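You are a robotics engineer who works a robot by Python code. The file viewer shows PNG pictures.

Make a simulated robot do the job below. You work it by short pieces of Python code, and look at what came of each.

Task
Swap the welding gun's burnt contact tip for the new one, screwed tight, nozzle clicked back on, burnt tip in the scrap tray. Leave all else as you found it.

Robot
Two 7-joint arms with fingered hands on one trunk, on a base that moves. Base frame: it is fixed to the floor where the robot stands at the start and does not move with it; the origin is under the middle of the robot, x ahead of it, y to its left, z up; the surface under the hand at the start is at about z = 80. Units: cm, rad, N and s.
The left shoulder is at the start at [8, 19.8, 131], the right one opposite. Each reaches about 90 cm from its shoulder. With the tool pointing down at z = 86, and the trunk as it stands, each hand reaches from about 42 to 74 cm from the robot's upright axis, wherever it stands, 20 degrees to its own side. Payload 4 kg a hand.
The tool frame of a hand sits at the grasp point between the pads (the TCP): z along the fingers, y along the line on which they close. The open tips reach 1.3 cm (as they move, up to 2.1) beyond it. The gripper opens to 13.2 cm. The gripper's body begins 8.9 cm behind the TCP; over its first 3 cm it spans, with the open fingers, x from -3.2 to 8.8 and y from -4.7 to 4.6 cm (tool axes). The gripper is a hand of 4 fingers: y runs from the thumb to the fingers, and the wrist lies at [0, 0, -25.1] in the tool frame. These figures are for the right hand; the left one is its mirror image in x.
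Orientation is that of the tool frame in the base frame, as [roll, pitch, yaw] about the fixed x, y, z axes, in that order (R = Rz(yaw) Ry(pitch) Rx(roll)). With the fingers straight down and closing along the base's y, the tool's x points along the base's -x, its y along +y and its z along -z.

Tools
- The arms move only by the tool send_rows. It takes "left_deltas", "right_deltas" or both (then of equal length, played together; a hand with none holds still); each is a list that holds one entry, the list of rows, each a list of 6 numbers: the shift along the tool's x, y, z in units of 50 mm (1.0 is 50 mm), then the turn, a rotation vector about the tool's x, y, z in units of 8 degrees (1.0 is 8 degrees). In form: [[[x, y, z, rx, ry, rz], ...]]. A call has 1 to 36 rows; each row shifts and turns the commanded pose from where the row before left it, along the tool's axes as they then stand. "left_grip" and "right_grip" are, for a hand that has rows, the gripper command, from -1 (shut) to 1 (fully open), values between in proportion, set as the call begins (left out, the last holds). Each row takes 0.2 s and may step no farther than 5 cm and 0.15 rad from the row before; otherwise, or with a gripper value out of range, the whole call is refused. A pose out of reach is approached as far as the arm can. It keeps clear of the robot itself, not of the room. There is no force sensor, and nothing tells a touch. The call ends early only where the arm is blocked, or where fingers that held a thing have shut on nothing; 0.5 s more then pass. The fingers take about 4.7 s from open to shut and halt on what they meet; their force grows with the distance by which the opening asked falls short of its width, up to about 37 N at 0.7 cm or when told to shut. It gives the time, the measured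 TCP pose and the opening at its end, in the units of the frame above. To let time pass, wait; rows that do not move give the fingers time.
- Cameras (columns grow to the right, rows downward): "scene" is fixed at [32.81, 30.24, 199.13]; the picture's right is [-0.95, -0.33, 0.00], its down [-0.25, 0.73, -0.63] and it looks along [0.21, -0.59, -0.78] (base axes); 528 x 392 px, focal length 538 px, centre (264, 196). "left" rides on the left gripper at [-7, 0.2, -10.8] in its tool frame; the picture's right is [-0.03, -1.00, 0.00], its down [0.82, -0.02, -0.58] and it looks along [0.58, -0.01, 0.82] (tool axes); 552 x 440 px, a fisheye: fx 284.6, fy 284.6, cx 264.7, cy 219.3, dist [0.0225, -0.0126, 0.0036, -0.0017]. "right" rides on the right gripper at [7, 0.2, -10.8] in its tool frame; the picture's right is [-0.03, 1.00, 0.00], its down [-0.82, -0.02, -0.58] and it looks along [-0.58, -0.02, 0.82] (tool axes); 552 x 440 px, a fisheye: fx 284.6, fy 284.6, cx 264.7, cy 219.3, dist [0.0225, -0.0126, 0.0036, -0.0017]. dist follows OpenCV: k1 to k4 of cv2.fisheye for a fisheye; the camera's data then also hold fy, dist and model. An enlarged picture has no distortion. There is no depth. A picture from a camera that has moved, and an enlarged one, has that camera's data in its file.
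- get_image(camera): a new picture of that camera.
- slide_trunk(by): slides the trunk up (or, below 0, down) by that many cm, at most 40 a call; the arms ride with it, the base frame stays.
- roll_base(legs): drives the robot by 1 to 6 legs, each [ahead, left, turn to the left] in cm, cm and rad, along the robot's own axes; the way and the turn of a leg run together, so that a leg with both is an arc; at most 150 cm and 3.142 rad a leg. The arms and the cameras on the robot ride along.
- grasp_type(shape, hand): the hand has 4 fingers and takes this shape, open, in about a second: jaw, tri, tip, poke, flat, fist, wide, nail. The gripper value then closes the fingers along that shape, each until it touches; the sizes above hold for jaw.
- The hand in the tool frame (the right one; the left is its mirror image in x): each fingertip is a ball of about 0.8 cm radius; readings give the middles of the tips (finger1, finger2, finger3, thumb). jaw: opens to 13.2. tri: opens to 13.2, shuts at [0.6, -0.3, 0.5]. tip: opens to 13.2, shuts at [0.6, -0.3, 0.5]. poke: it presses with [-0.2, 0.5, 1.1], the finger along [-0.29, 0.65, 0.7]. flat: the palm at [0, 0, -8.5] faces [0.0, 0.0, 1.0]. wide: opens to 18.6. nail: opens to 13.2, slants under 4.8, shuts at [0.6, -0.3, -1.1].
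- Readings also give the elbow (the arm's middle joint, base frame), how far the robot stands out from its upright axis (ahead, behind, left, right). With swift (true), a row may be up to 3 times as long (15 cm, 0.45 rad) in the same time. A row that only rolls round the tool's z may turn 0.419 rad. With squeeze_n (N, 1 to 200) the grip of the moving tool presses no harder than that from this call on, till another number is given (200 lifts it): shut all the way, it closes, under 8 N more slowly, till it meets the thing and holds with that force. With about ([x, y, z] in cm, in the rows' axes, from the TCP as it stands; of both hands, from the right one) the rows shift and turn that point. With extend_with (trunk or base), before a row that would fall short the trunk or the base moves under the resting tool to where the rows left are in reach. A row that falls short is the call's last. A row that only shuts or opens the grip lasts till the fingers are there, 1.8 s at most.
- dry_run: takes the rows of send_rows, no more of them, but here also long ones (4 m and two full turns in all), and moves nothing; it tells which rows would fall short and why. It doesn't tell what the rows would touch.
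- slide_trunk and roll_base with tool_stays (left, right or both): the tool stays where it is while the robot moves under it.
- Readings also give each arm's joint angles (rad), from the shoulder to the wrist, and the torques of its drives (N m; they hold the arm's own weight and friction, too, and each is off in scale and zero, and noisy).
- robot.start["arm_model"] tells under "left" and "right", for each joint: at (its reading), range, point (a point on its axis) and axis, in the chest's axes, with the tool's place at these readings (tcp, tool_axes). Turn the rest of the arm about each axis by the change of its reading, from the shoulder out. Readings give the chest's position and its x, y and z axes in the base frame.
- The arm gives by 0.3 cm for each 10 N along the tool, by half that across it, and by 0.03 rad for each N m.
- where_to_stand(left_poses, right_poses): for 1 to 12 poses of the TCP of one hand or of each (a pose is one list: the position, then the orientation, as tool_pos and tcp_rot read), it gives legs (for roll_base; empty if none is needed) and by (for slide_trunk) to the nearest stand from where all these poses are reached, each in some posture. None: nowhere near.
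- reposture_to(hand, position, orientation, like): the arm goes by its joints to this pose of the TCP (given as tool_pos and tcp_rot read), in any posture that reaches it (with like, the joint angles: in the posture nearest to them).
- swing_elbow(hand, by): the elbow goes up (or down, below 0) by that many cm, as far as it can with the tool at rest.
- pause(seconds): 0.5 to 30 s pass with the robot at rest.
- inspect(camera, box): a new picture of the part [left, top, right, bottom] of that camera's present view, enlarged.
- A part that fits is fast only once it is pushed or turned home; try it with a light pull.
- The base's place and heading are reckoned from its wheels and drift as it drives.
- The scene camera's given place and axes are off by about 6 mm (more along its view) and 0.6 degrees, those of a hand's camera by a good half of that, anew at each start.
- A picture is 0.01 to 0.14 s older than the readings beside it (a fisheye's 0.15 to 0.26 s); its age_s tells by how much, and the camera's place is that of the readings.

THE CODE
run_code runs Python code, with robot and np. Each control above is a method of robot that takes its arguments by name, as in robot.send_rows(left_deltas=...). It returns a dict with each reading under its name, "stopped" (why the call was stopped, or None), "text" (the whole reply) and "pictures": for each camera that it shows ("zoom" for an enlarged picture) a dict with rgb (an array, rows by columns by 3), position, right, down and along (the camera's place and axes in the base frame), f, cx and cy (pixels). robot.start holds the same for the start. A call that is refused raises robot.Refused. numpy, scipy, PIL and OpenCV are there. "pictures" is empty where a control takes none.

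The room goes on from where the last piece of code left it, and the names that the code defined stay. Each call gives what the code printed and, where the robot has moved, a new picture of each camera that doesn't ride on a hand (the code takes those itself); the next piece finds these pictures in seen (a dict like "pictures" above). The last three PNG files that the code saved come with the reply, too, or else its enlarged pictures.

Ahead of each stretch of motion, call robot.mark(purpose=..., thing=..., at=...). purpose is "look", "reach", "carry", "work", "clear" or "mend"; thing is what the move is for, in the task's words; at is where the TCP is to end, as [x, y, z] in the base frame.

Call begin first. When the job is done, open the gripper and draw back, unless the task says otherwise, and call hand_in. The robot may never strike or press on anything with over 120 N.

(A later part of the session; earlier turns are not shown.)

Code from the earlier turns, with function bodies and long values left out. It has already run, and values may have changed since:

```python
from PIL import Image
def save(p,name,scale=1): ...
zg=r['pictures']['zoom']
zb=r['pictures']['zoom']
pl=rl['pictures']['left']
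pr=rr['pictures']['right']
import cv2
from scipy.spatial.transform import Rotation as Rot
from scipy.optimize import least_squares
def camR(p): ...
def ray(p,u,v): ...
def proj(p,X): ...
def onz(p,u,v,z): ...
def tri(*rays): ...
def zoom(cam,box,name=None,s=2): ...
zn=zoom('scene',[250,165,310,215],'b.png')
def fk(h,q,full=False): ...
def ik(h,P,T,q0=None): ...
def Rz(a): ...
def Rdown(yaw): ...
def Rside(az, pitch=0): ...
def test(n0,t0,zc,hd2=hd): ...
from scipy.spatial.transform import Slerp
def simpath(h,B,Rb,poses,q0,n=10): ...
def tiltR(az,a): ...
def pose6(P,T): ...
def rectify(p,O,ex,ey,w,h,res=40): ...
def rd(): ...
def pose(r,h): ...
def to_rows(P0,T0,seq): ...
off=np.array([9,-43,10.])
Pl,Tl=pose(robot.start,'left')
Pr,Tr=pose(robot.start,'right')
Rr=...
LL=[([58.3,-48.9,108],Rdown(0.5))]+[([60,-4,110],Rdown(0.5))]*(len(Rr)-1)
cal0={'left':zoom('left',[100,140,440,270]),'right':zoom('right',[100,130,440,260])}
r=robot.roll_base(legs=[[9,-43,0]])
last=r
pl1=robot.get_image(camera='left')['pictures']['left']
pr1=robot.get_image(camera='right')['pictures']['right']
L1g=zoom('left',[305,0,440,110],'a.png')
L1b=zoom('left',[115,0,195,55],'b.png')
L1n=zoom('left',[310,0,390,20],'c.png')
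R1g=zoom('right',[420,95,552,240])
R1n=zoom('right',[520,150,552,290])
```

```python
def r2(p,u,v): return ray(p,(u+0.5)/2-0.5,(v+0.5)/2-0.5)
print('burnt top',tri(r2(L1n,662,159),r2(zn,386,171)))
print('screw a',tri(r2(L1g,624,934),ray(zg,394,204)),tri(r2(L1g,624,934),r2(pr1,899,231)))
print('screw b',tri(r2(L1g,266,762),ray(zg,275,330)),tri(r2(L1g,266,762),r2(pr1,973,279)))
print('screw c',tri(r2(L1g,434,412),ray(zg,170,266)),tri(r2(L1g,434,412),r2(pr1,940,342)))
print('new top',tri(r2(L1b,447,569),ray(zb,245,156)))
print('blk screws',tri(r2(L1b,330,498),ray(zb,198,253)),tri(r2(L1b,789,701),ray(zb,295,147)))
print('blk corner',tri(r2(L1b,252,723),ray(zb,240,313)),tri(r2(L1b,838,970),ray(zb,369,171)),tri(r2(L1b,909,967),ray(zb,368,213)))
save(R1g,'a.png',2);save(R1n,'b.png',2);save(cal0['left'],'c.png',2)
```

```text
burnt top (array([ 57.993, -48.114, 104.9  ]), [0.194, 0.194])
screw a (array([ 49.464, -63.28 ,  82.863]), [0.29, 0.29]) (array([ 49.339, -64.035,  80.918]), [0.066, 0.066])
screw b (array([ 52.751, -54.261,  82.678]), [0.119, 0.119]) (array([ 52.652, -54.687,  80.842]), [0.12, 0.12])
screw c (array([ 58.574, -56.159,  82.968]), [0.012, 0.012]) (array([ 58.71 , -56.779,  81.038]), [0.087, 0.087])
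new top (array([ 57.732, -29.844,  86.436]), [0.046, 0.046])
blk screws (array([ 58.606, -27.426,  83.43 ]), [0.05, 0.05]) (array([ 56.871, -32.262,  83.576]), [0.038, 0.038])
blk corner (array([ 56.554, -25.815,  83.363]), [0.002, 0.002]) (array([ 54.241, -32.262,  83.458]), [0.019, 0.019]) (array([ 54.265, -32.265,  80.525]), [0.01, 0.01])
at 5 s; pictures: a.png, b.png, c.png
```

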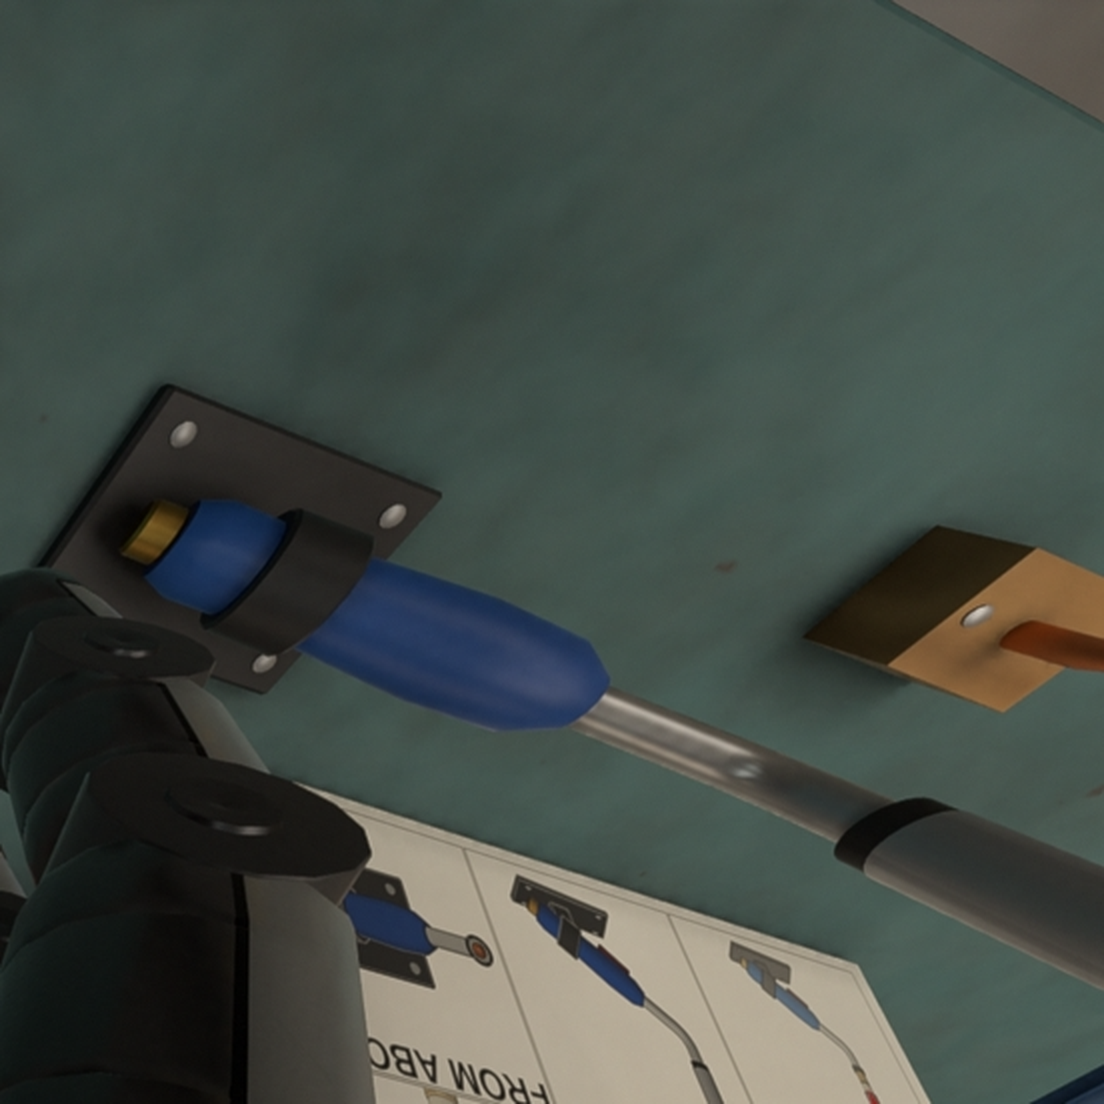

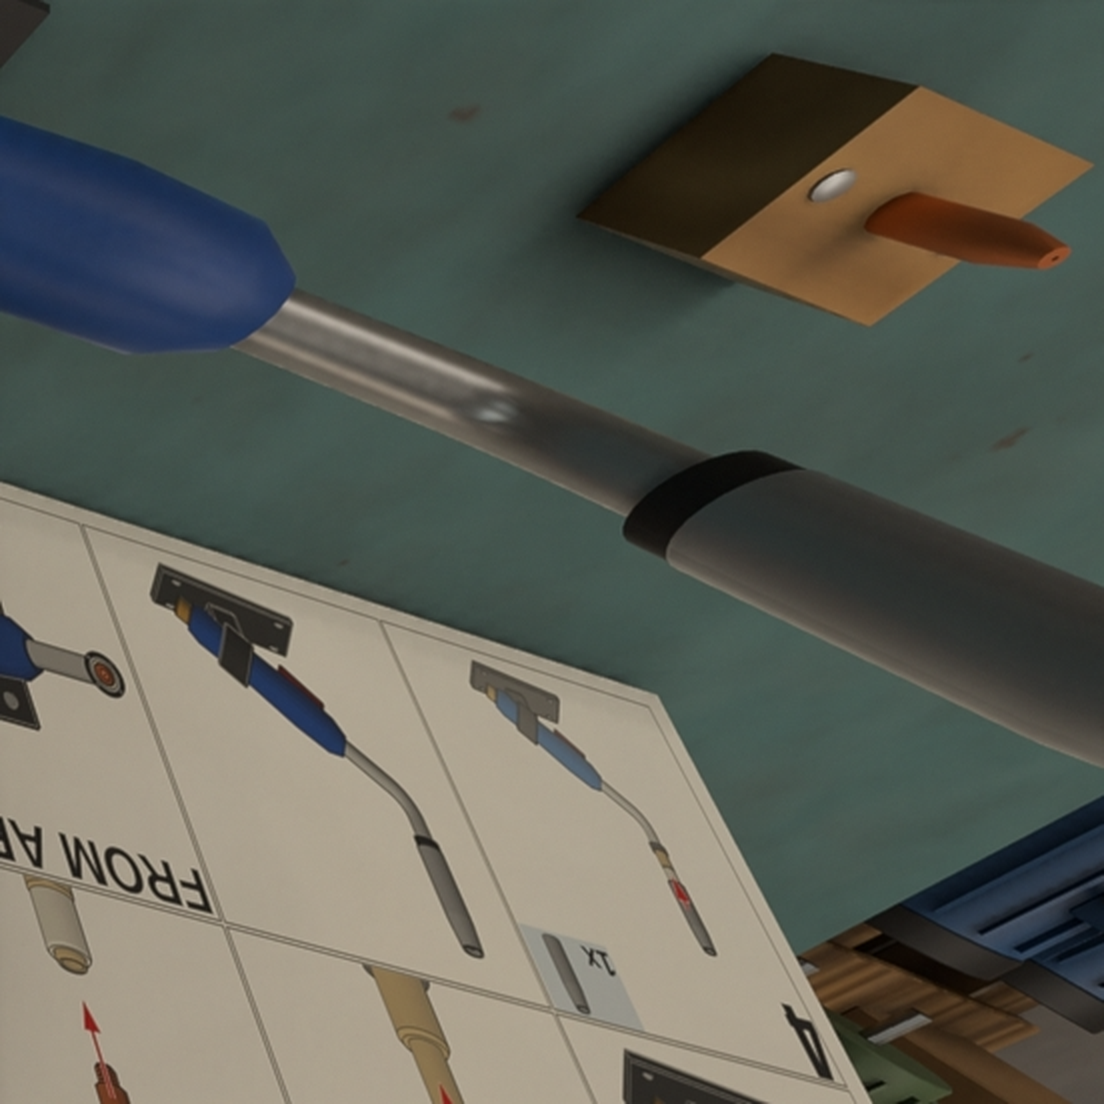

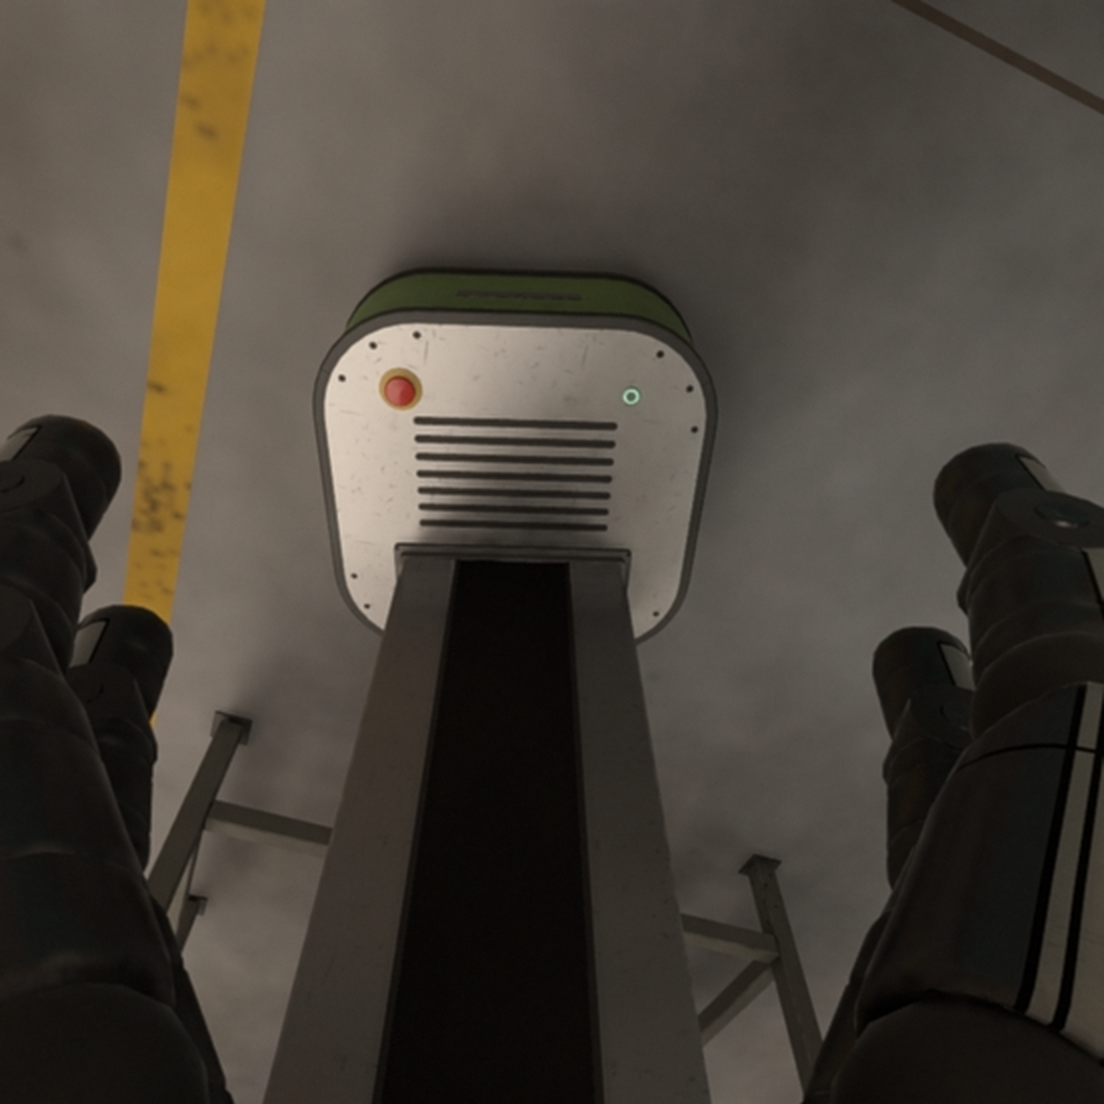

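```python
from PIL import ImageDraw
def sphere_outline(p,C,r,n=90):
    o=np.array(p['position']); d=C-o; D=np.linalg.norm(d); d=d/D
    a=np.cross(d,[0.3,0.5,0.8]);a/=np.linalg.norm(a);b=np.cross(d,a)
    rr=r*np.sqrt(1-(r/D)**2); c=C-d*r*r/D; th=np.linspace(0,2*np.pi,n)
    return c+rr*(np.outer(np.cos(th),a)+np.outer(np.sin(th),b))
def circle(C,r,ax=(0,0,1),n=90):
    d=np.array(ax,float);d/=np.linalg.norm(d); a=np.cross(d,[0.3,0.5,0.1]);a/=np.linalg.norm(a);b=np.cross(d,a); th=np.linspace(0,2*np.pi,n)
    return np.array(C)+r*(np.outer(np.cos(th),a)+np.outer(np.sin(th),b))
def overlay(p,curves=(),s=2,gamma=1.0,col=(255,255,0)):
    a=(255*(np.asarray(p['rgb'])/255.)**gamma).astype(np.uint8)
    im=Image.fromarray(a); im=im.resize((int(im.width*s),int(im.height*s)),Image.LANCZOS); d=ImageDraw.Draw(im)
    for c in curves:
        for u,v in (np.atleast_2d(proj(p,c))+0.5)*s-0.5: d.ellipse([u-0.8,v-0.8,u+0.8,v+0.8],fill=col)
    return im
def mosaic(ims,name,cols=2):
    w=max(i.width for i in ims);h=max(i.height for i in ims); rows=-(-len(ims)//cols)
    M=Image.new('RGB',(w*cols,h*rows))
    for k,i in enumerate(ims): M.paste(i,((k%cols)*w,(k//cols)*h))
    M.save(name)
def zoomat(cam,X,half,name=None,s=2):
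    p=robot.get_image(camera=cam)['pictures'][cam]; u,v=proj(p,X); H,W=p['rgb'].shape[:2]
    hv=half if cam!='scene' else half*0.74
    return zoom(cam,[max(0,u-half),max(0,v-hv),min(W,u+half),min(H,v+hv)],name,s)
def tipsW(r,h):
    P,T=pose(r,h); return P+np.array(r[h+'_fingertips'])@T.T
FT={}
for h,nm in (('left','a.png'),('right','b.png')):
    ims=[];FT[h]=[]
    for C in tipsW(last,h):
        z=zoomat(h,C,40); FT[h].append((z,C)); ims.append(overlay(z,[sphere_outline(z,C,0.8)],1,0.6))
    mosaic(ims,nm)
    P,T=pose(last,h); print(h,T.T@(z['position']-P),T.T@camR(z))
st1=last
```

```text
left [ -7.108   0.106 -10.731] [[-0.021  0.817  0.576]
 [-1.    -0.017 -0.013]
 [-0.001 -0.576  0.817]]
right [  7.044   0.143 -10.659] [[-0.026 -0.816 -0.577]
 [ 1.    -0.023 -0.013]
 [-0.002 -0.577  0.817]]
at 5 s; pictures: a.png, b.png
```

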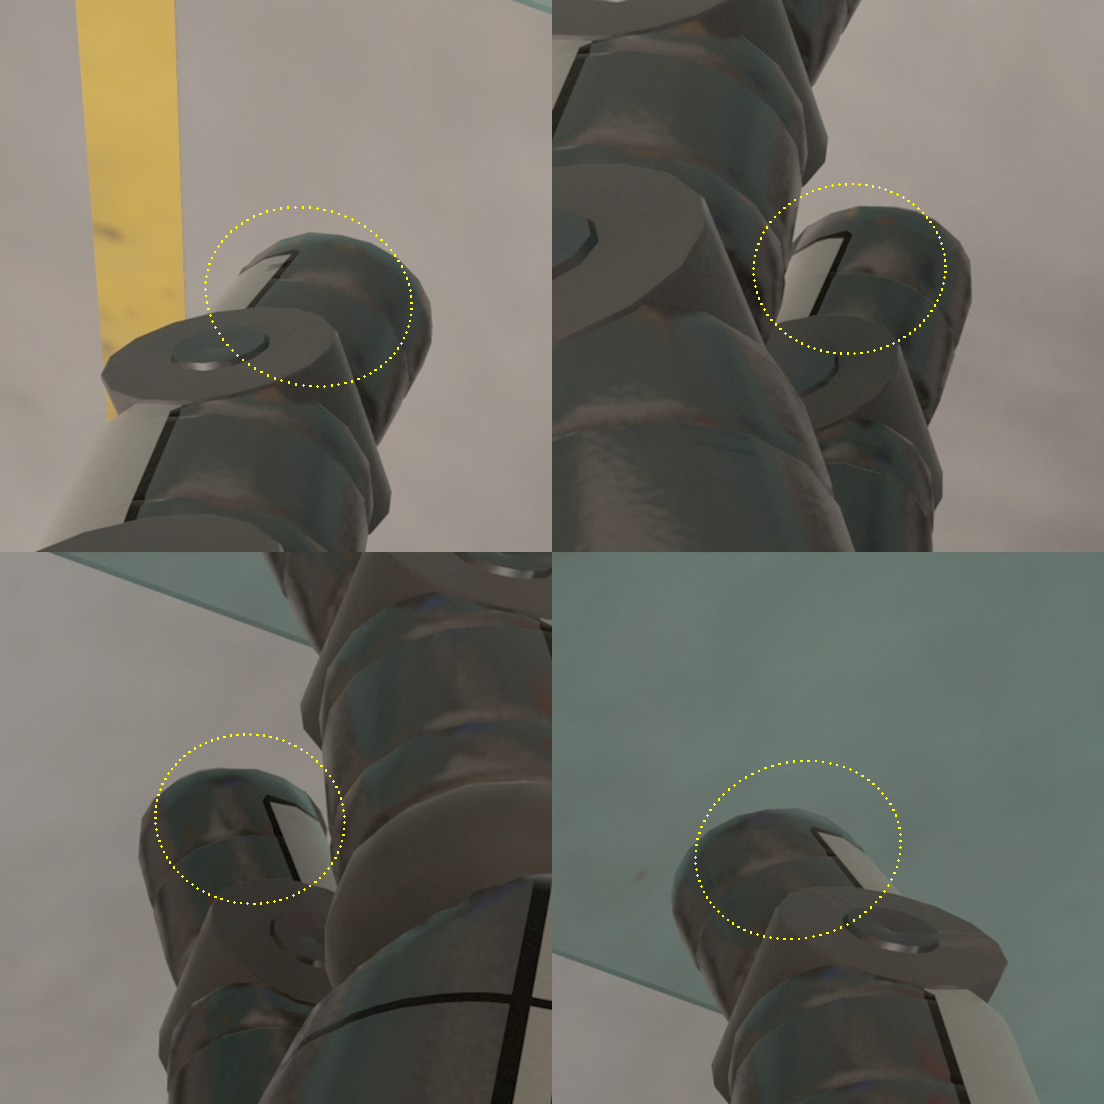

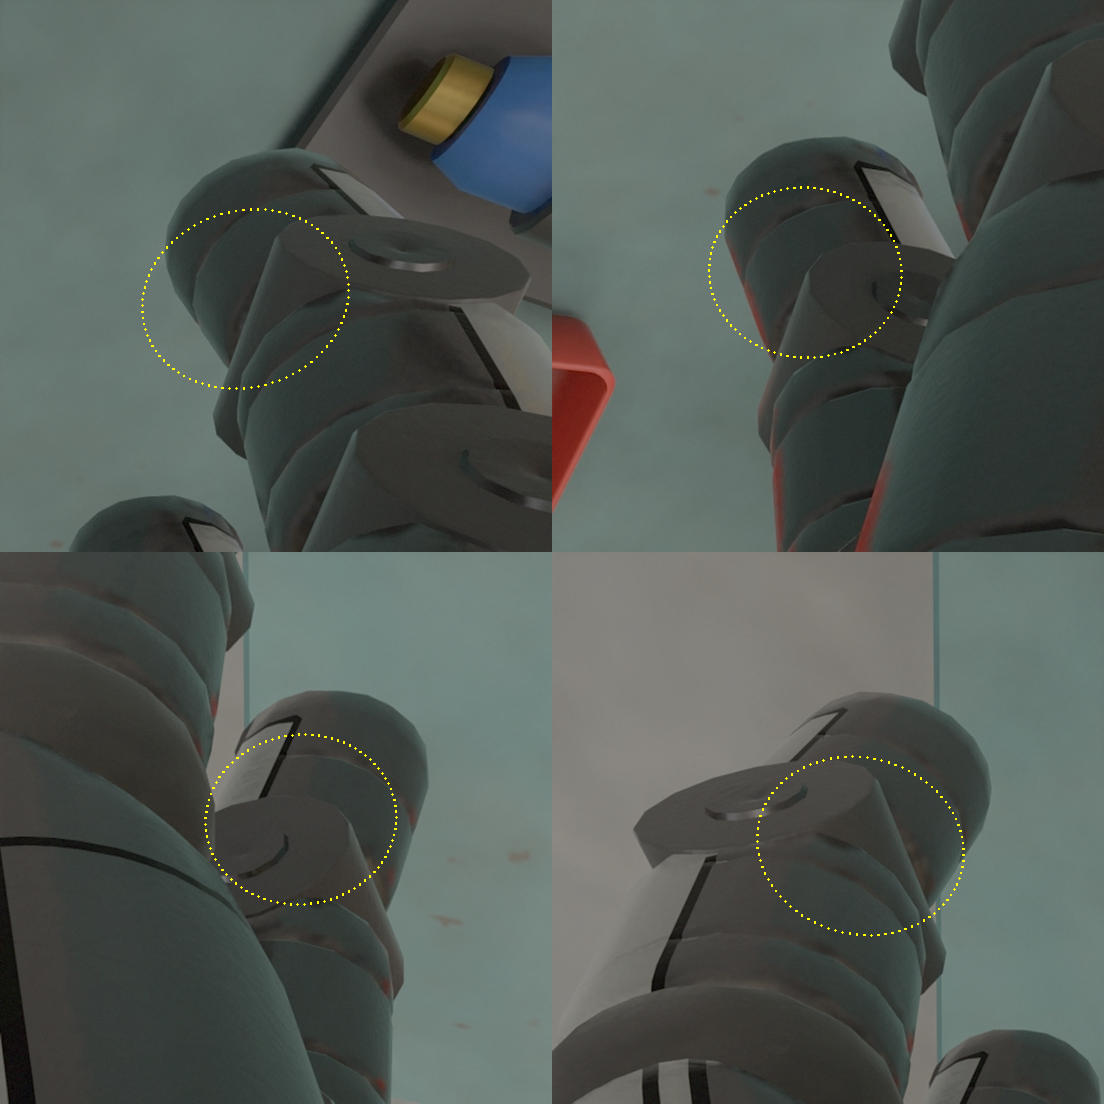

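```python
MS={'left':[],'right':[]}
def addmount(r,h,p):
    P,T=pose(r,h); MS[h].append((T.T@(p['position']-P),Rot.from_matrix(T.T@camR(p))))
def mount(h): return np.mean([m[0] for m in MS[h]],0),Rot.concatenate([m[1] for m in MS[h]]).mean().as_matrix()
addmount(robot.start,'left',pl);addmount(robot.start,'right',pr);addmount(st1,'left',pl1);addmount(st1,'right',pr1)
for h in MS: print([ (m[0],m[1].as_rotvec()) for m in MS[h]])
def cdir(p,u,v,s=1): 
    d=np.linalg.solve(camR(p),ray(p,(u+0.5)/s-0.5,(v+0.5)/s-0.5)[1]); return d/np.linalg.norm(d)
OUT={'left':[[(315,233),(345,236),(375,246),(400,262),(420,286),(430,310),(431,330)],[(860,207),(900,208),(930,219),(955,240),(970,265),(971,285)],[(141,850),(145,815),(165,785),(195,771),(225,768),(265,771)],[(673,900),(680,865),(705,833),(745,813),(785,808)]],
'right':[[(167,255),(173,222),(195,188),(230,162),(265,150),(300,149)],[(725,220),(733,185),(760,155),(795,139),(835,137),(870,143)],[(300,692),(335,691),(370,696),(400,715),(420,745),(428,780)],[(865,692),(900,696),(940,712),(970,740),(988,770),(990,795)]]}
NOM=np.array([[1.8,7.4,.5],[-1.8,7.4,.5],[-1.8,-7.4,.5],[1.8,-7.4,.5]])
FOBS=[]
for h in OUT:
    for k,pts in enumerate(OUT[h]):
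        C=NOM[k]*([-1,1,1] if h=='left' else 1)
        for u,v in pts: FOBS.append((h,C,cdir(FT[h][k][0],u-552*(k%2),v-552*(k//2))))
ST={}; OBS=[]
def obs(st,cam,p,name,u,v,s=2,sig=1.5):
    if st not in ST: ST[st]=(cam,np.array(p['position'],float),Rot.from_matrix(camR(p)).as_matrix())
    OBS.append((st,name,cdir(p,u,v,s),max(sig/s/p['f'],0.0006 if cam!='scene' else 0.0002)))
for nm,a,b in [('sa',(624,934),(394,204)),('sb',(266,762),(275,330)),('sc',(434,413),(170,266))]:
    obs('L1','left',L1g,nm,*a); obs('S','scene',zg,nm,*b,s=1,sig=1)
obs('L1','left',L1n,'burnt',662,159); obs('S','scene',zn,'burnt',386,171)
for nm,a,b in [('new',(447,569),(245,156)),('b1',(330,498),(198,253)),('b2',(789,701),(295,147)),('k1',(252,723),(240,313)),('k2',(838,970),(369,171)),('k3',(897,477),(256,93)),('k4',(254,177),(125,233))]:
    obs('L1','left',L1b,nm,*a); obs('S','scene',zb,nm,*b,s=1,sig=1)
for nm,a in [('sa',(183,434)),('sb',(392,516)),('sc',(264,661))]: obs('R1','right',R1g,nm,*a)
for nm,a in [('new',(1055,258)),('b2',(832,185)),('k1',(1093,164)),('k2',(919,85)),('k3',(702,259)),('k4',(871,326))]: obs('R1','right',R1n,nm,*a)
CAL={c:np.zeros(6) for c in ('left','right','scene')}; PT={}; SC={}
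def campose(cam,P,R,c=None):
    c=CAL[cam] if c is None else c
    return P+R@c[:3],R@Rot.from_rotvec(c[3:]).as_matrix()
EXTRA=[]
def BA(verbose=True,sp=0.04,sr=0.0015):
    global COV
    names=sorted({o[1] for o in OBS if len({q[0] for q in OBS if q[1]==o[1]})>1}); sts=[s for s in ST if ST[s][0]!='scene']
    ob=[o for o in OBS if o[1] in names]
    X0=[PT[n] if n in PT else tri(*[(ST[o[0]][1],ST[o[0]][2]@o[2]) for o in ob if o[1]==n])[0] for n in names]
    x0=np.r_[CAL['left'],CAL['right'],CAL['scene'],0.8,np.zeros(6*len(sts)),np.ravel(X0)]
    mo={h:mount(h) for h in MS}
    def un(x):
        return dict(left=x[:6],right=x[6:12],scene=x[12:18]),x[18],dict(zip(sts,x[19:19+6*len(sts)].reshape(-1,6))),dict(zip(names,x[19+6*len(sts):].reshape(-1,3)))
    def f(x):
        cal,rad,sc,pt=un(x); res=[]
        cp={}
        for s,(cam,P,R) in ST.items():
            P,R=campose(cam,P,R,cal[cam])
            if s in sc: P,R=campose(cam,P,R,sc[s])
            cp[s]=(P,R)
        for s,n,d,sg in ob:
            P,R=cp[s]; e=R.T@(pt[n]-P); res.append((e/np.linalg.norm(e)-d)/sg)
        cm={h:campose(h,*mo[h],cal[h]) for h in mo}
        res.append([(np.linalg.norm(np.cross(C-cm[h][0],cm[h][1]@d))-rad)/0.07 for h,C,d in FOBS]); res.append([(rad-0.8)/0.03])
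        for h in ('left','right'): res.append(cal[h]/np.r_[[0.35]*3,[0.006]*3])
        res.append(cal['scene']/np.r_[1.2,1.2,1.5,[0.012]*3])
        for s in sts: res.append(sc[s]/np.r_[[sp]*3,[sr]*3])
        for fn in EXTRA: res.append(fn(pt))
        return np.concatenate(res)
    s=least_squares(f,x0,loss='soft_l1',f_scale=2,x_scale='jac'); cal,rad,sc,pt=un(s.x); CAL.update(cal); PT.update(pt); SC.update(sc)
    sd=np.sqrt(np.diag(np.linalg.inv(s.jac.T@s.jac))); csd,_,_,psd=un(sd)
    if verbose:
        print('cost',s.cost,'rad',rad)
        for c in cal: print(c,cal[c][:3],cal[c][3:]*1000,'sd',csd[c][:3],csd[c][3:]*1000)
        for n in names: print(n,pt[n],psd[n])
        print('bad',[(o[0],o[1],round(float(np.linalg.norm(s.fun[3*i:3*i+3])),1)) for i,o in enumerate(ob) if np.linalg.norm(s.fun[3*i:3*i+3])>2.5])
EXTRA.append(lambda pt:[(pt['sa'][2]-pt['sb'][2])/0.03,(pt['sa'][2]-pt['sc'][2])/0.03,(pt['k1'][2]-pt['k2'][2])/0.03,(pt['k1'][2]-pt['k3'][2])/0.03,(pt['k1'][2]-pt['k4'][2])/0.03])
def fix(p,cam,st=None):
    q=dict(p); P,R=campose(cam,np.array(p['position'],float),Rot.from_matrix(camR(p)).as_matrix())
    if st in SC: P,R=campose(cam,P,R,SC[st])
    q['position']=P;q['right'],q['down'],q['along']=R.T; return q
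BA()
```

```text
[(array([ -7.118,   0.162, -10.834]), array([-0.477,  0.489, -1.541])), (array([ -7.108,   0.106, -10.731]), array([-0.476,  0.488, -1.537]))]
[(array([  7.041,   0.112, -10.843]), array([-0.478, -0.488,  1.539])), (array([  7.044,   0.143, -10.659]), array([-0.479, -0.488,  1.542]))]
cost 9.444746196120374 rad 0.8214603965821705
left [ 0.013 -0.28  -0.381] [ 0.393 -1.18  -4.601] sd [0.071 0.064 0.065] [3.854 3.772 2.473]
right [-0.128  0.404  0.068] [-1.256 -5.016 -1.096] sd [0.051 0.069 0.062] [4.276 2.583 2.09 ]
scene [0.344 0.373 0.816] [-2.314 -5.494  7.683] sd [0.512 0.768 0.834] [5.284 3.993 3.49 ]
b1 [ 59.043 -26.981  82.948] [0.133 0.174 0.234]
b2 [ 57.312 -31.863  82.921] [0.124 0.147 0.231]
burnt [ 58.678 -48.629 103.102] [0.1   0.12  0.373]
k1 [ 56.985 -25.343  82.843] [0.131 0.185 0.231]
k2 [ 54.662 -31.86   82.83 ] [0.12  0.147 0.23 ]
k3 [ 59.344 -33.512  82.836] [0.126 0.138 0.23 ]
k4 [ 61.677 -26.967  82.838] [0.142 0.174 0.232]
new [ 58.165 -29.415  85.893] [0.119 0.156 0.224]
sa [ 49.862 -64.092  80.692] [0.114 0.116 0.16 ]
sb [ 53.235 -54.676  80.696] [0.113 0.104 0.162]
sc [ 59.284 -56.818  80.689] [0.12  0.105 0.161]
bad []
at 5 s; pictures: none, as the robot has not moved
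```

```python
CMD={h:pose(last,h) for h in ('left','right')}
LOG=[]
def show(r,h):
    P,T=pose(r,h); Pc,Tc=CMD[h]
    print(h,'t',r['time_s'],'stop',r['stopped'],'P',P,'dP',P-Pc,'dR',Rot.from_matrix(T@Tc.T).as_rotvec(),'gap',r[h+'_finger_gap'])
    print('   tips',r[h+'_fingertips']);print('   q',r[h+'_joint angles'],'tau',r[h+'_joint torques'],'chest',r['chest position'])
def smooth(s): return s*s*(3-2*s)*0.7+0.3*s
def plan(h,wps,step=3.0,rstep=0.11,n=None,ease=True):
    P0,T0=CMD[h]; Ps=np.array([P0]+[w[0] for w in wps],float); Rs=Rot.from_matrix([T0]+[w[1] for w in wps])
    L=np.array([max(np.linalg.norm(Ps[i+1]-Ps[i])/step,(Rs[i].inv()*Rs[i+1]).magnitude()/rstep,1e-3) for i in range(len(wps))])
    k=np.r_[0,np.cumsum(L)]/L.sum(); n=n or max(1,int(np.ceil(L.sum())))
    from scipy.interpolate import PchipInterpolator
    f=PchipInterpolator(k,Ps); sl=Slerp(k,Rs); ss=np.linspace(0,1,n+1)[1:]
    if ease: ss=smooth(ss)
    ss=np.clip(ss,0,k[-1])
    return [(f(s),sl(s).as_matrix()) for s in ss]
def send(seqs,grips={},quiet=False,**kw):
    global last
    n=max(len(s) for s in seqs.values()); a={}
    for h,s in seqs.items():
        s=list(s)+[s[-1]]*(n-len(s)); a[h+'_deltas']=[to_rows(*CMD[h],s)]
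    for h,g in grips.items(): a[h+'_grip']=float(g)
    r=robot.send_rows(**a,**kw); last=r
    for h,s in seqs.items():
        CMD[h]=(np.array(s[-1][0],float),s[-1][1]); LOG.append((h,CMD[h],r))
        if not quiet or r['stopped']: show(r,h)
    if r['stopped']: print(r['text'])
    return r
def gp(gap): return 2*gap/13.2-1
robot.mark(purpose='reach',thing='nozzle',at=[58.3,-48.7,100])
r=robot.grasp_type(shape='tri',hand='left'); show(r,'left')
TL=Rdown(0.5); Gx=np.array([58.68,-48.63,0])
r=send({'left':plan('left',[(Gx+[0,0,107.5]-TL@[-0.6,-0.3,0],TL)],n=12)},{'left':gp(5.0)})
print(r['text']); print(r['pictures'].keys())
pl2=robot.get_image(camera='left')['pictures']['left']; save(pl2,'a.png',2); addmount(r,'left',pl2)
```

```text
left t 6.2 stop None P [ 47.37 -43.75 108.65] dP [-0.14  0.14  0.06] dR [-0.002  0.     0.   ] gap 13.18
   tips [[-1.79, 7.32, 0.5], [1.77, 7.4, 0.48], [1.83, -7.35, 0.5], [-1.85, -7.4, 0.52]]
   q [-0.599, -0.518, 1.674, 0.902, 1.857, 2.85, -2.257] tau [0.11, 7.69, 11.89, 7.51, -0.01, -0.05, 0.08] chest [8.75, -42.21, 140.81]
left t 9.6 stop None P [ 57.72 -48.42 107.63] dP [-0.29   0.234  0.13 ] dR [-0.002  0.001 -0.004] gap 4.99
   tips [[-1.82, 3.28, 0.51], [1.83, 3.31, 0.46], [1.73, -3.36, 0.58], [-1.81, -3.39, 0.43]]
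   q [-0.557, 0.094, 1.26, 0.628, 2.068, 2.613, -1.585] tau [-0.09, 14.0, 12.02, 7.61, -0.14, -0.02, 0.08] chest [8.8, -42.38, 140.78]
time_s: 9.6
left_tool_pos: [57.72, -48.42, 107.63]
left_tcp_rot: [-3.14, -0.002, -2.646]
left_finger_gap: 4.99
left_shape: tri
left_fingertips: [[-1.82, 3.28, 0.51], [1.83, 3.31, 0.46], [1.73, -3.36, 0.58], [-1.81, -3.39, 0.43]]
left_joint angles: [-0.557, 0.094, 1.26, 0.628, 2.068, 2.613, -1.585]
left_joint torques: [-0.09, 14.0, 12.02, 7.61, -0.14, -0.02, 0.08]
left_elbow: [32.59, -32.52, 123.81]
right_tool_pos: [47.67, -92.29, 108.52]
right_tcp_rot: [3.141, -0.002, 3.131]
right_finger_gap: 13.19
right_shape: jaw
right_fingertips: [[1.77, 7.4, 0.53], [-1.83, 7.43, 0.48], [-1.74, -7.4, 0.5], [1.76, -7.4, 0.46]]
right_joint angles: [0.761, -0.148, 1.428, 0.777, 1.857, 2.85, -0.475]
right_joint torques: [0.34, 11.43, 13.16, 6.15, -0.1, 0.05, -0.05]
right_elbow: [26.89, -72.18, 122.68]
left joints allow a turn about the tool's z of: [1.571, -4.712]
trunk travel left (down, up): [-81.8, 2.2]
robot x, y, heading: [8.35, -42.35, -0.01]
stands out: [57.9, 27.5, 28.9, 58.1]
chest position: [8.8, -42.38, 140.78]
chest axes: [[1.0, -0.0097, -0.0021], [0.0097, 1.0, 0.0015], [0.0021, -0.0015, 1.0]]
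dict_keys([])
at 10 s; pictures: scene, a.png
```

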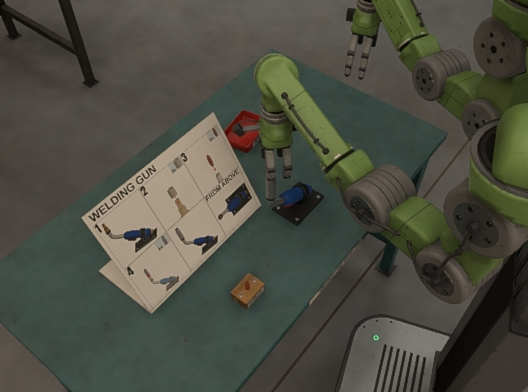

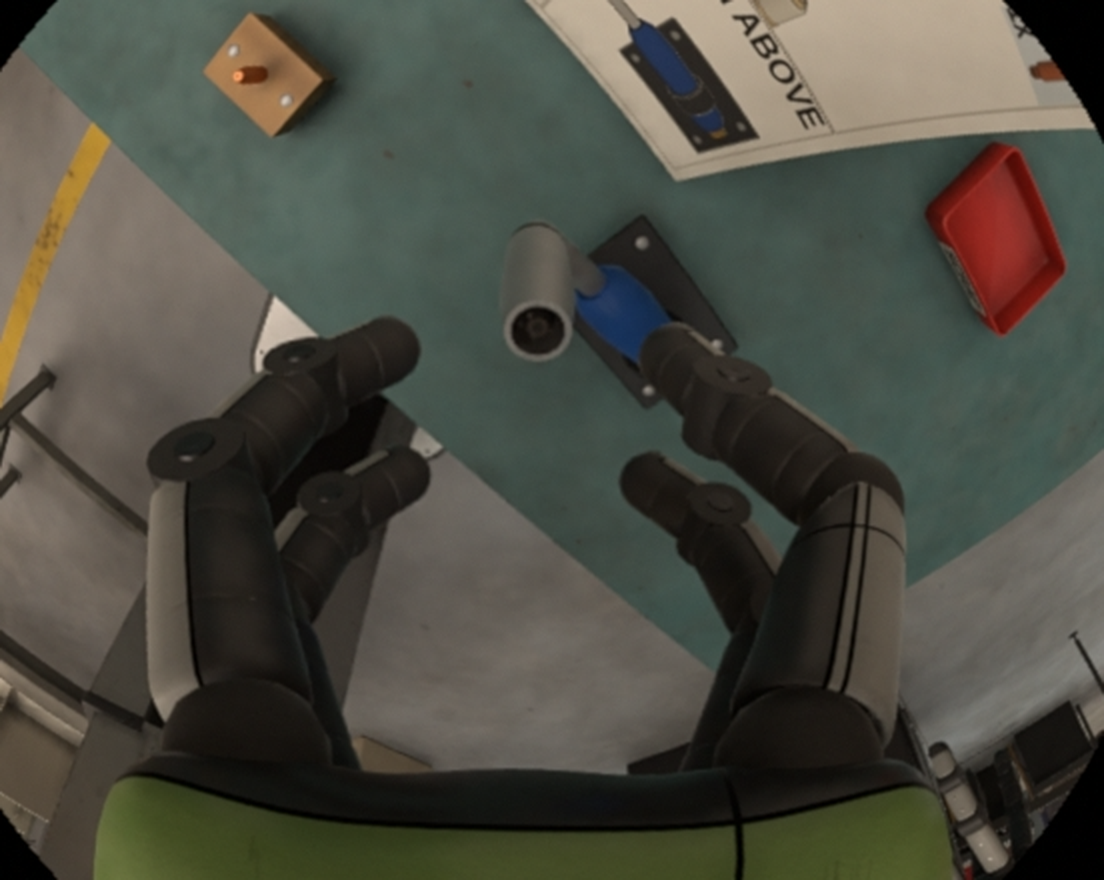

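```python
L2n=zoomat('left',[58.68,-48.63,100],45); L2g=zoomat('left',[54,-60,81],55); L2b=zoomat('left',[58.2,-29.4,84],40)
def prof(p,c,pr,ax=(0,0,1)):
    ax=np.array(ax,float); return [circle(np.array(c)+ax*z,r,ax) for z,r in pr]
f=fix(L2n,'left'); overlay(f,prof(f,Gx,[(103.4,1.0),(95.4,1.2)])+[PT['burnt']],2,0.7).save('a.png')
f=fix(L2g,'left'); overlay(f,[PT[k] for k in ('sa','sb','sc')],2,0.8).save('b.png')
f=fix(L2b,'left'); overlay(f,[PT[k] for k in PT],2,0.9).save('c.png')
```

```text
at 10 s; pictures: a.png, b.png, c.png
```

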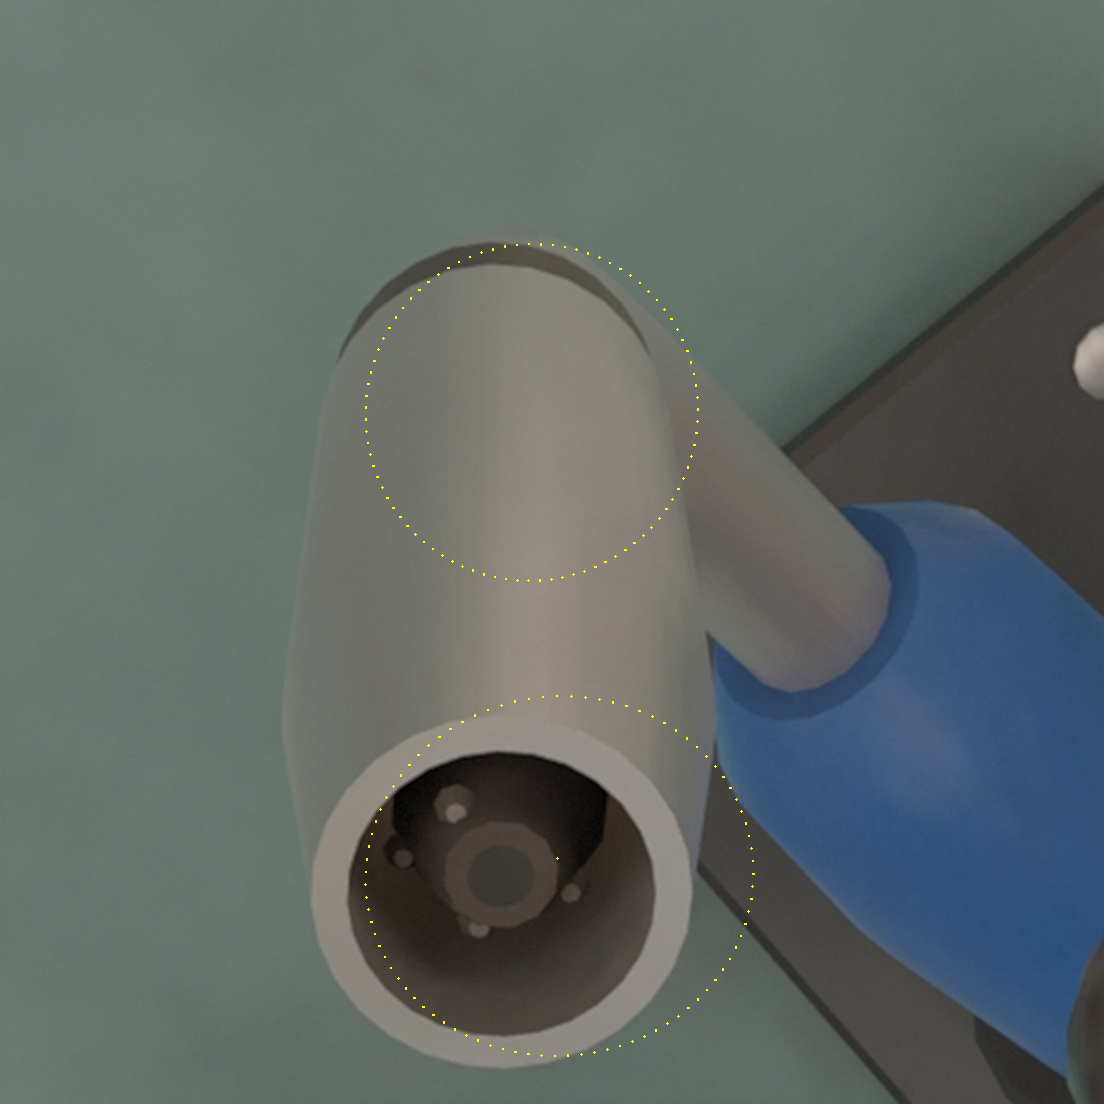

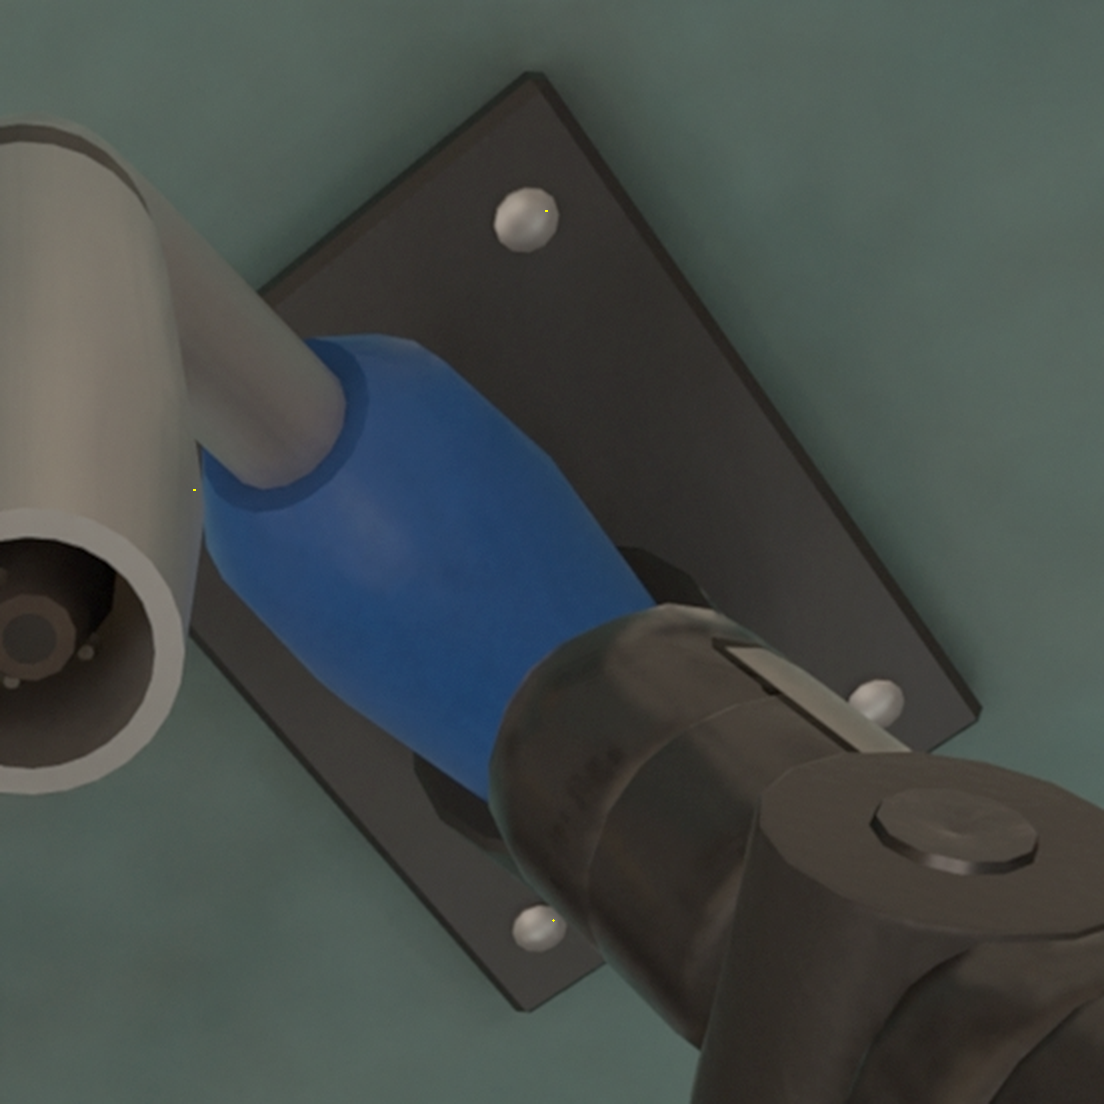

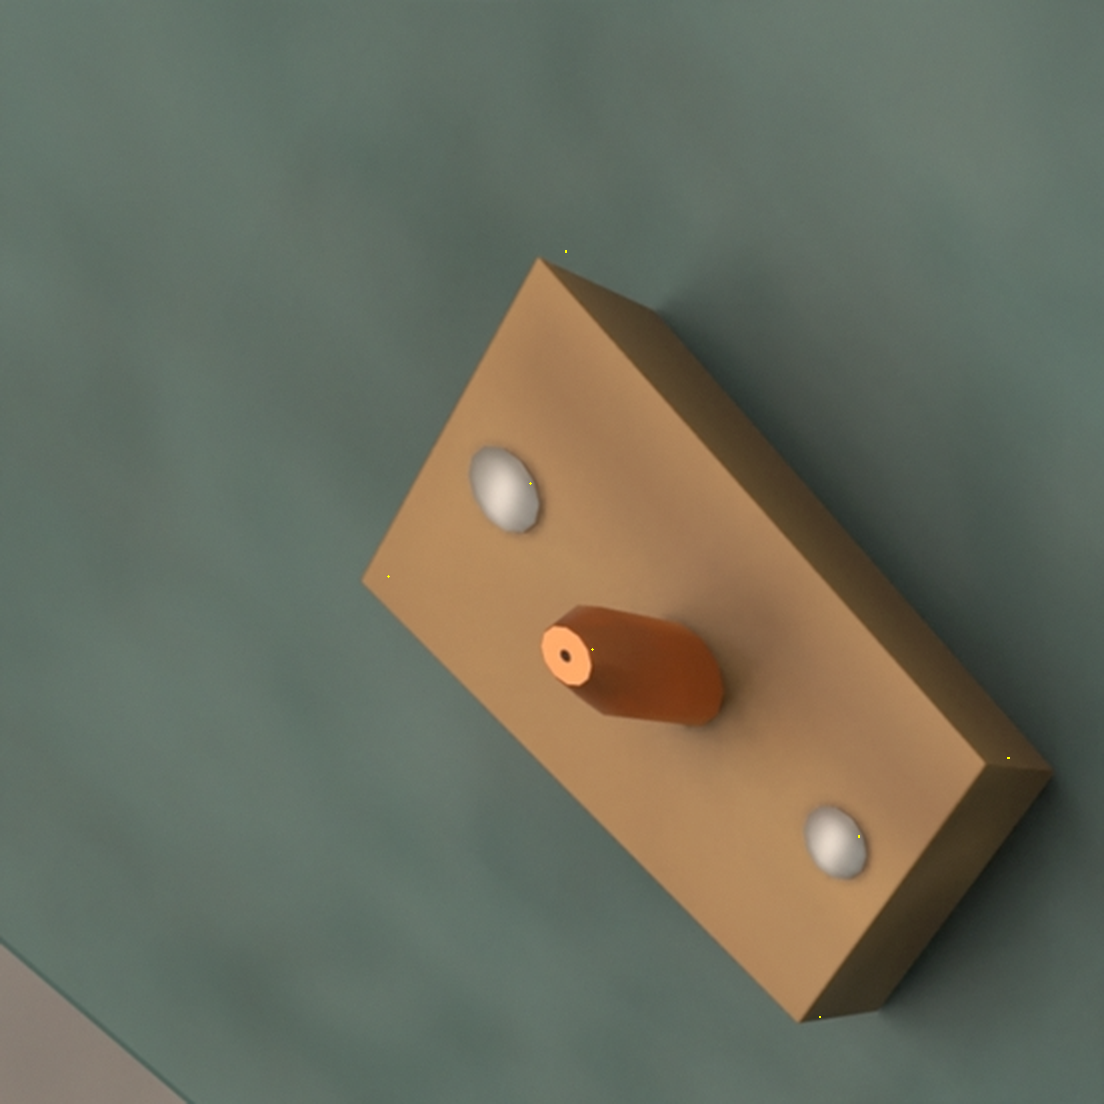

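```python
obs('L2','left',L2n,'burnt',501,875)
obs('L2','left',L2g,'sc',526,219); obs('L2','left',L2g,'sa',539,928); obs('L2','left',L2g,'sd',876,704); obs('L1','left',L1g,'sd',821,629)
for nm,a in [('new',(565,656)),('b1',(504,489)),('b2',(836,842)),('k1',(362,581)),('k2',(799,1022)),('k3',(985,764)),('k4',(539,257))]: obs('L2','left',L2b,nm,*a)
for nm,a,b in [('p1',(456,813),(648,20)),('p2',(403,858),(577,117)),('p3',(479,929),(642,311)),('p4',(571,892),(740,191))]:
    obs('L2','left',L2n,nm,*a); obs('L1','left',L1n,nm,*b)
# the right camera has not moved: its present pose reading
pr2=robot.get_image(camera='right')['pictures']['right']; print(pr2['position'],pr1['position'],pr2['along'],pr1['along']); addmount(last,'right',pr2)
R2n=zoom('right',[520,150,552,290]); 
g=lambda p: cv2.cvtColor(np.asarray(p['rgb']).astype(np.uint8),cv2.COLOR_RGB2GRAY).astype(np.float32)
print(cv2.phaseCorrelate(g(R1n),g(R2n)),R2n['f'])
BA(sp=0.12,sr=0.002)
print(SC); 
for h in MS: print([ (m[0],m[1].as_rotvec()) for m in MS[h]])
def tool_from(st):
    cam,P,R=ST[st]; P,R=campose(cam,P,R); P,R=campose(cam,P,R,SC[st]); mp,mR=campose(cam,*mount(cam)); T=R@mR.T
    return P-T@mp,T
P,T=tool_from('L2'); print(P,pose(last,'left')[0],'tip in tool',T.T@(PT['burnt']-P))
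Gx=PT['burnt']*[1,1,0]; zt_=PT['burnt'][2]
pr_=[(zt_+0.25,0.98),(zt_-1.5,1.2),(zt_-7.5,1.2)]
ims=[]
for p,c,s in [(L2n,'left','L2'),(L1n,'left','L1'),(zn,'scene','S'),(R1n,'right','R1')]:
    f=fix(p,c,s); ims.append(overlay(f,prof(f,Gx,pr_),1.3,0.7))
mosaic(ims,'a.png')
```

```text
[ 40.7  -92.03 119.39] [ 40.74 -92.24 119.26] [ 0.575 -0.019 -0.818] [ 0.575 -0.017 -0.818]
((1.865164770300737, -0.1653388446816848), 1.0179551801195852) 705.0
cost 49.27390571033323 rad 0.82147185578631
left [-0.059 -0.261 -0.382] [ 1.968  1.522 -3.896] sd [0.069 0.057 0.065] [3.268 3.661 2.385]
right [-0.179  0.372  0.086] [-1.148 -2.898 -0.85 ] sd [0.056 0.071 0.062] [4.483 2.928 2.17 ]
scene [0.384 0.495 0.68 ] [-1.795 -5.611  6.701] sd [0.423 0.458 0.764] [3.389 3.301 3.278]
b1 [ 58.957 -26.884  82.998] [0.135 0.189 0.228]
b2 [ 57.233 -31.767  82.97 ] [0.129 0.167 0.222]
burnt [ 58.602 -48.476 103.219] [0.093 0.114 0.162]
k1 [ 56.901 -25.247  82.89 ] [0.136 0.199 0.224]
k2 [ 54.588 -31.77   82.873] [0.129 0.167 0.223]
k3 [ 59.264 -33.411  82.886] [0.128 0.159 0.223]
k4 [ 61.59  -26.868  82.885] [0.139 0.189 0.226]
new [ 58.076 -29.315  85.952] [0.126 0.174 0.212]
p1 [ 58.909 -48.089 103.566] [0.094 0.118 0.165]
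p2 [ 58.609 -47.925 103.69 ] [0.093 0.113 0.16 ]
p3 [ 58.196 -48.579 103.006] [0.093 0.114 0.164]
p4 [ 58.584 -48.925 102.902] [0.093 0.114 0.164]
sa [ 49.82  -64.063  80.715] [0.128 0.135 0.181]
sb [ 53.18  -54.616  80.718] [0.125 0.127 0.182]
sc [ 59.224 -56.748  80.715] [0.122 0.124 0.182]
sd [ 55.868 -66.295  80.608] [0.133 0.205 0.327]
bad [('L2', 'p1', 4.6), ('L1', 'p1', 10.3)]
{'L1': array([-0.143,  0.1  , -0.017, -0.001,  0.   ,  0.001]), 'R1': array([ 0.004,  0.01 ,  0.009, -0.   , -0.   , -0.001]), 'L2': array([ 0.167, -0.025,  0.057,  0.001, -0.   ,  0.   ])}
[(array([ -7.118,   0.162, -10.834]), array([-0.477,  0.489, -1.541])), (array([ -7.108,   0.106, -10.731]), array([-0.476,  0.488, -1.537])), (array([ -7.104,   0.042, -10.754]), array([-0.479,  0.489, -1.54 ]))]
[(array([  7.041,   0.112, -10.843]), array([-0.478, -0.488,  1.539])), (array([  7.044,   0.143, -10.659]), array([-0.479, -0.488,  1.542])), (array([  6.994,   0.193, -10.856]), array([-0.478, -0.489,  1.541]))]
[ 57.809 -48.622 107.552] [ 57.72 -48.42 107.63] tip in tool [-0.777 -0.246  4.331]
at 10 s; pictures: a.png
```

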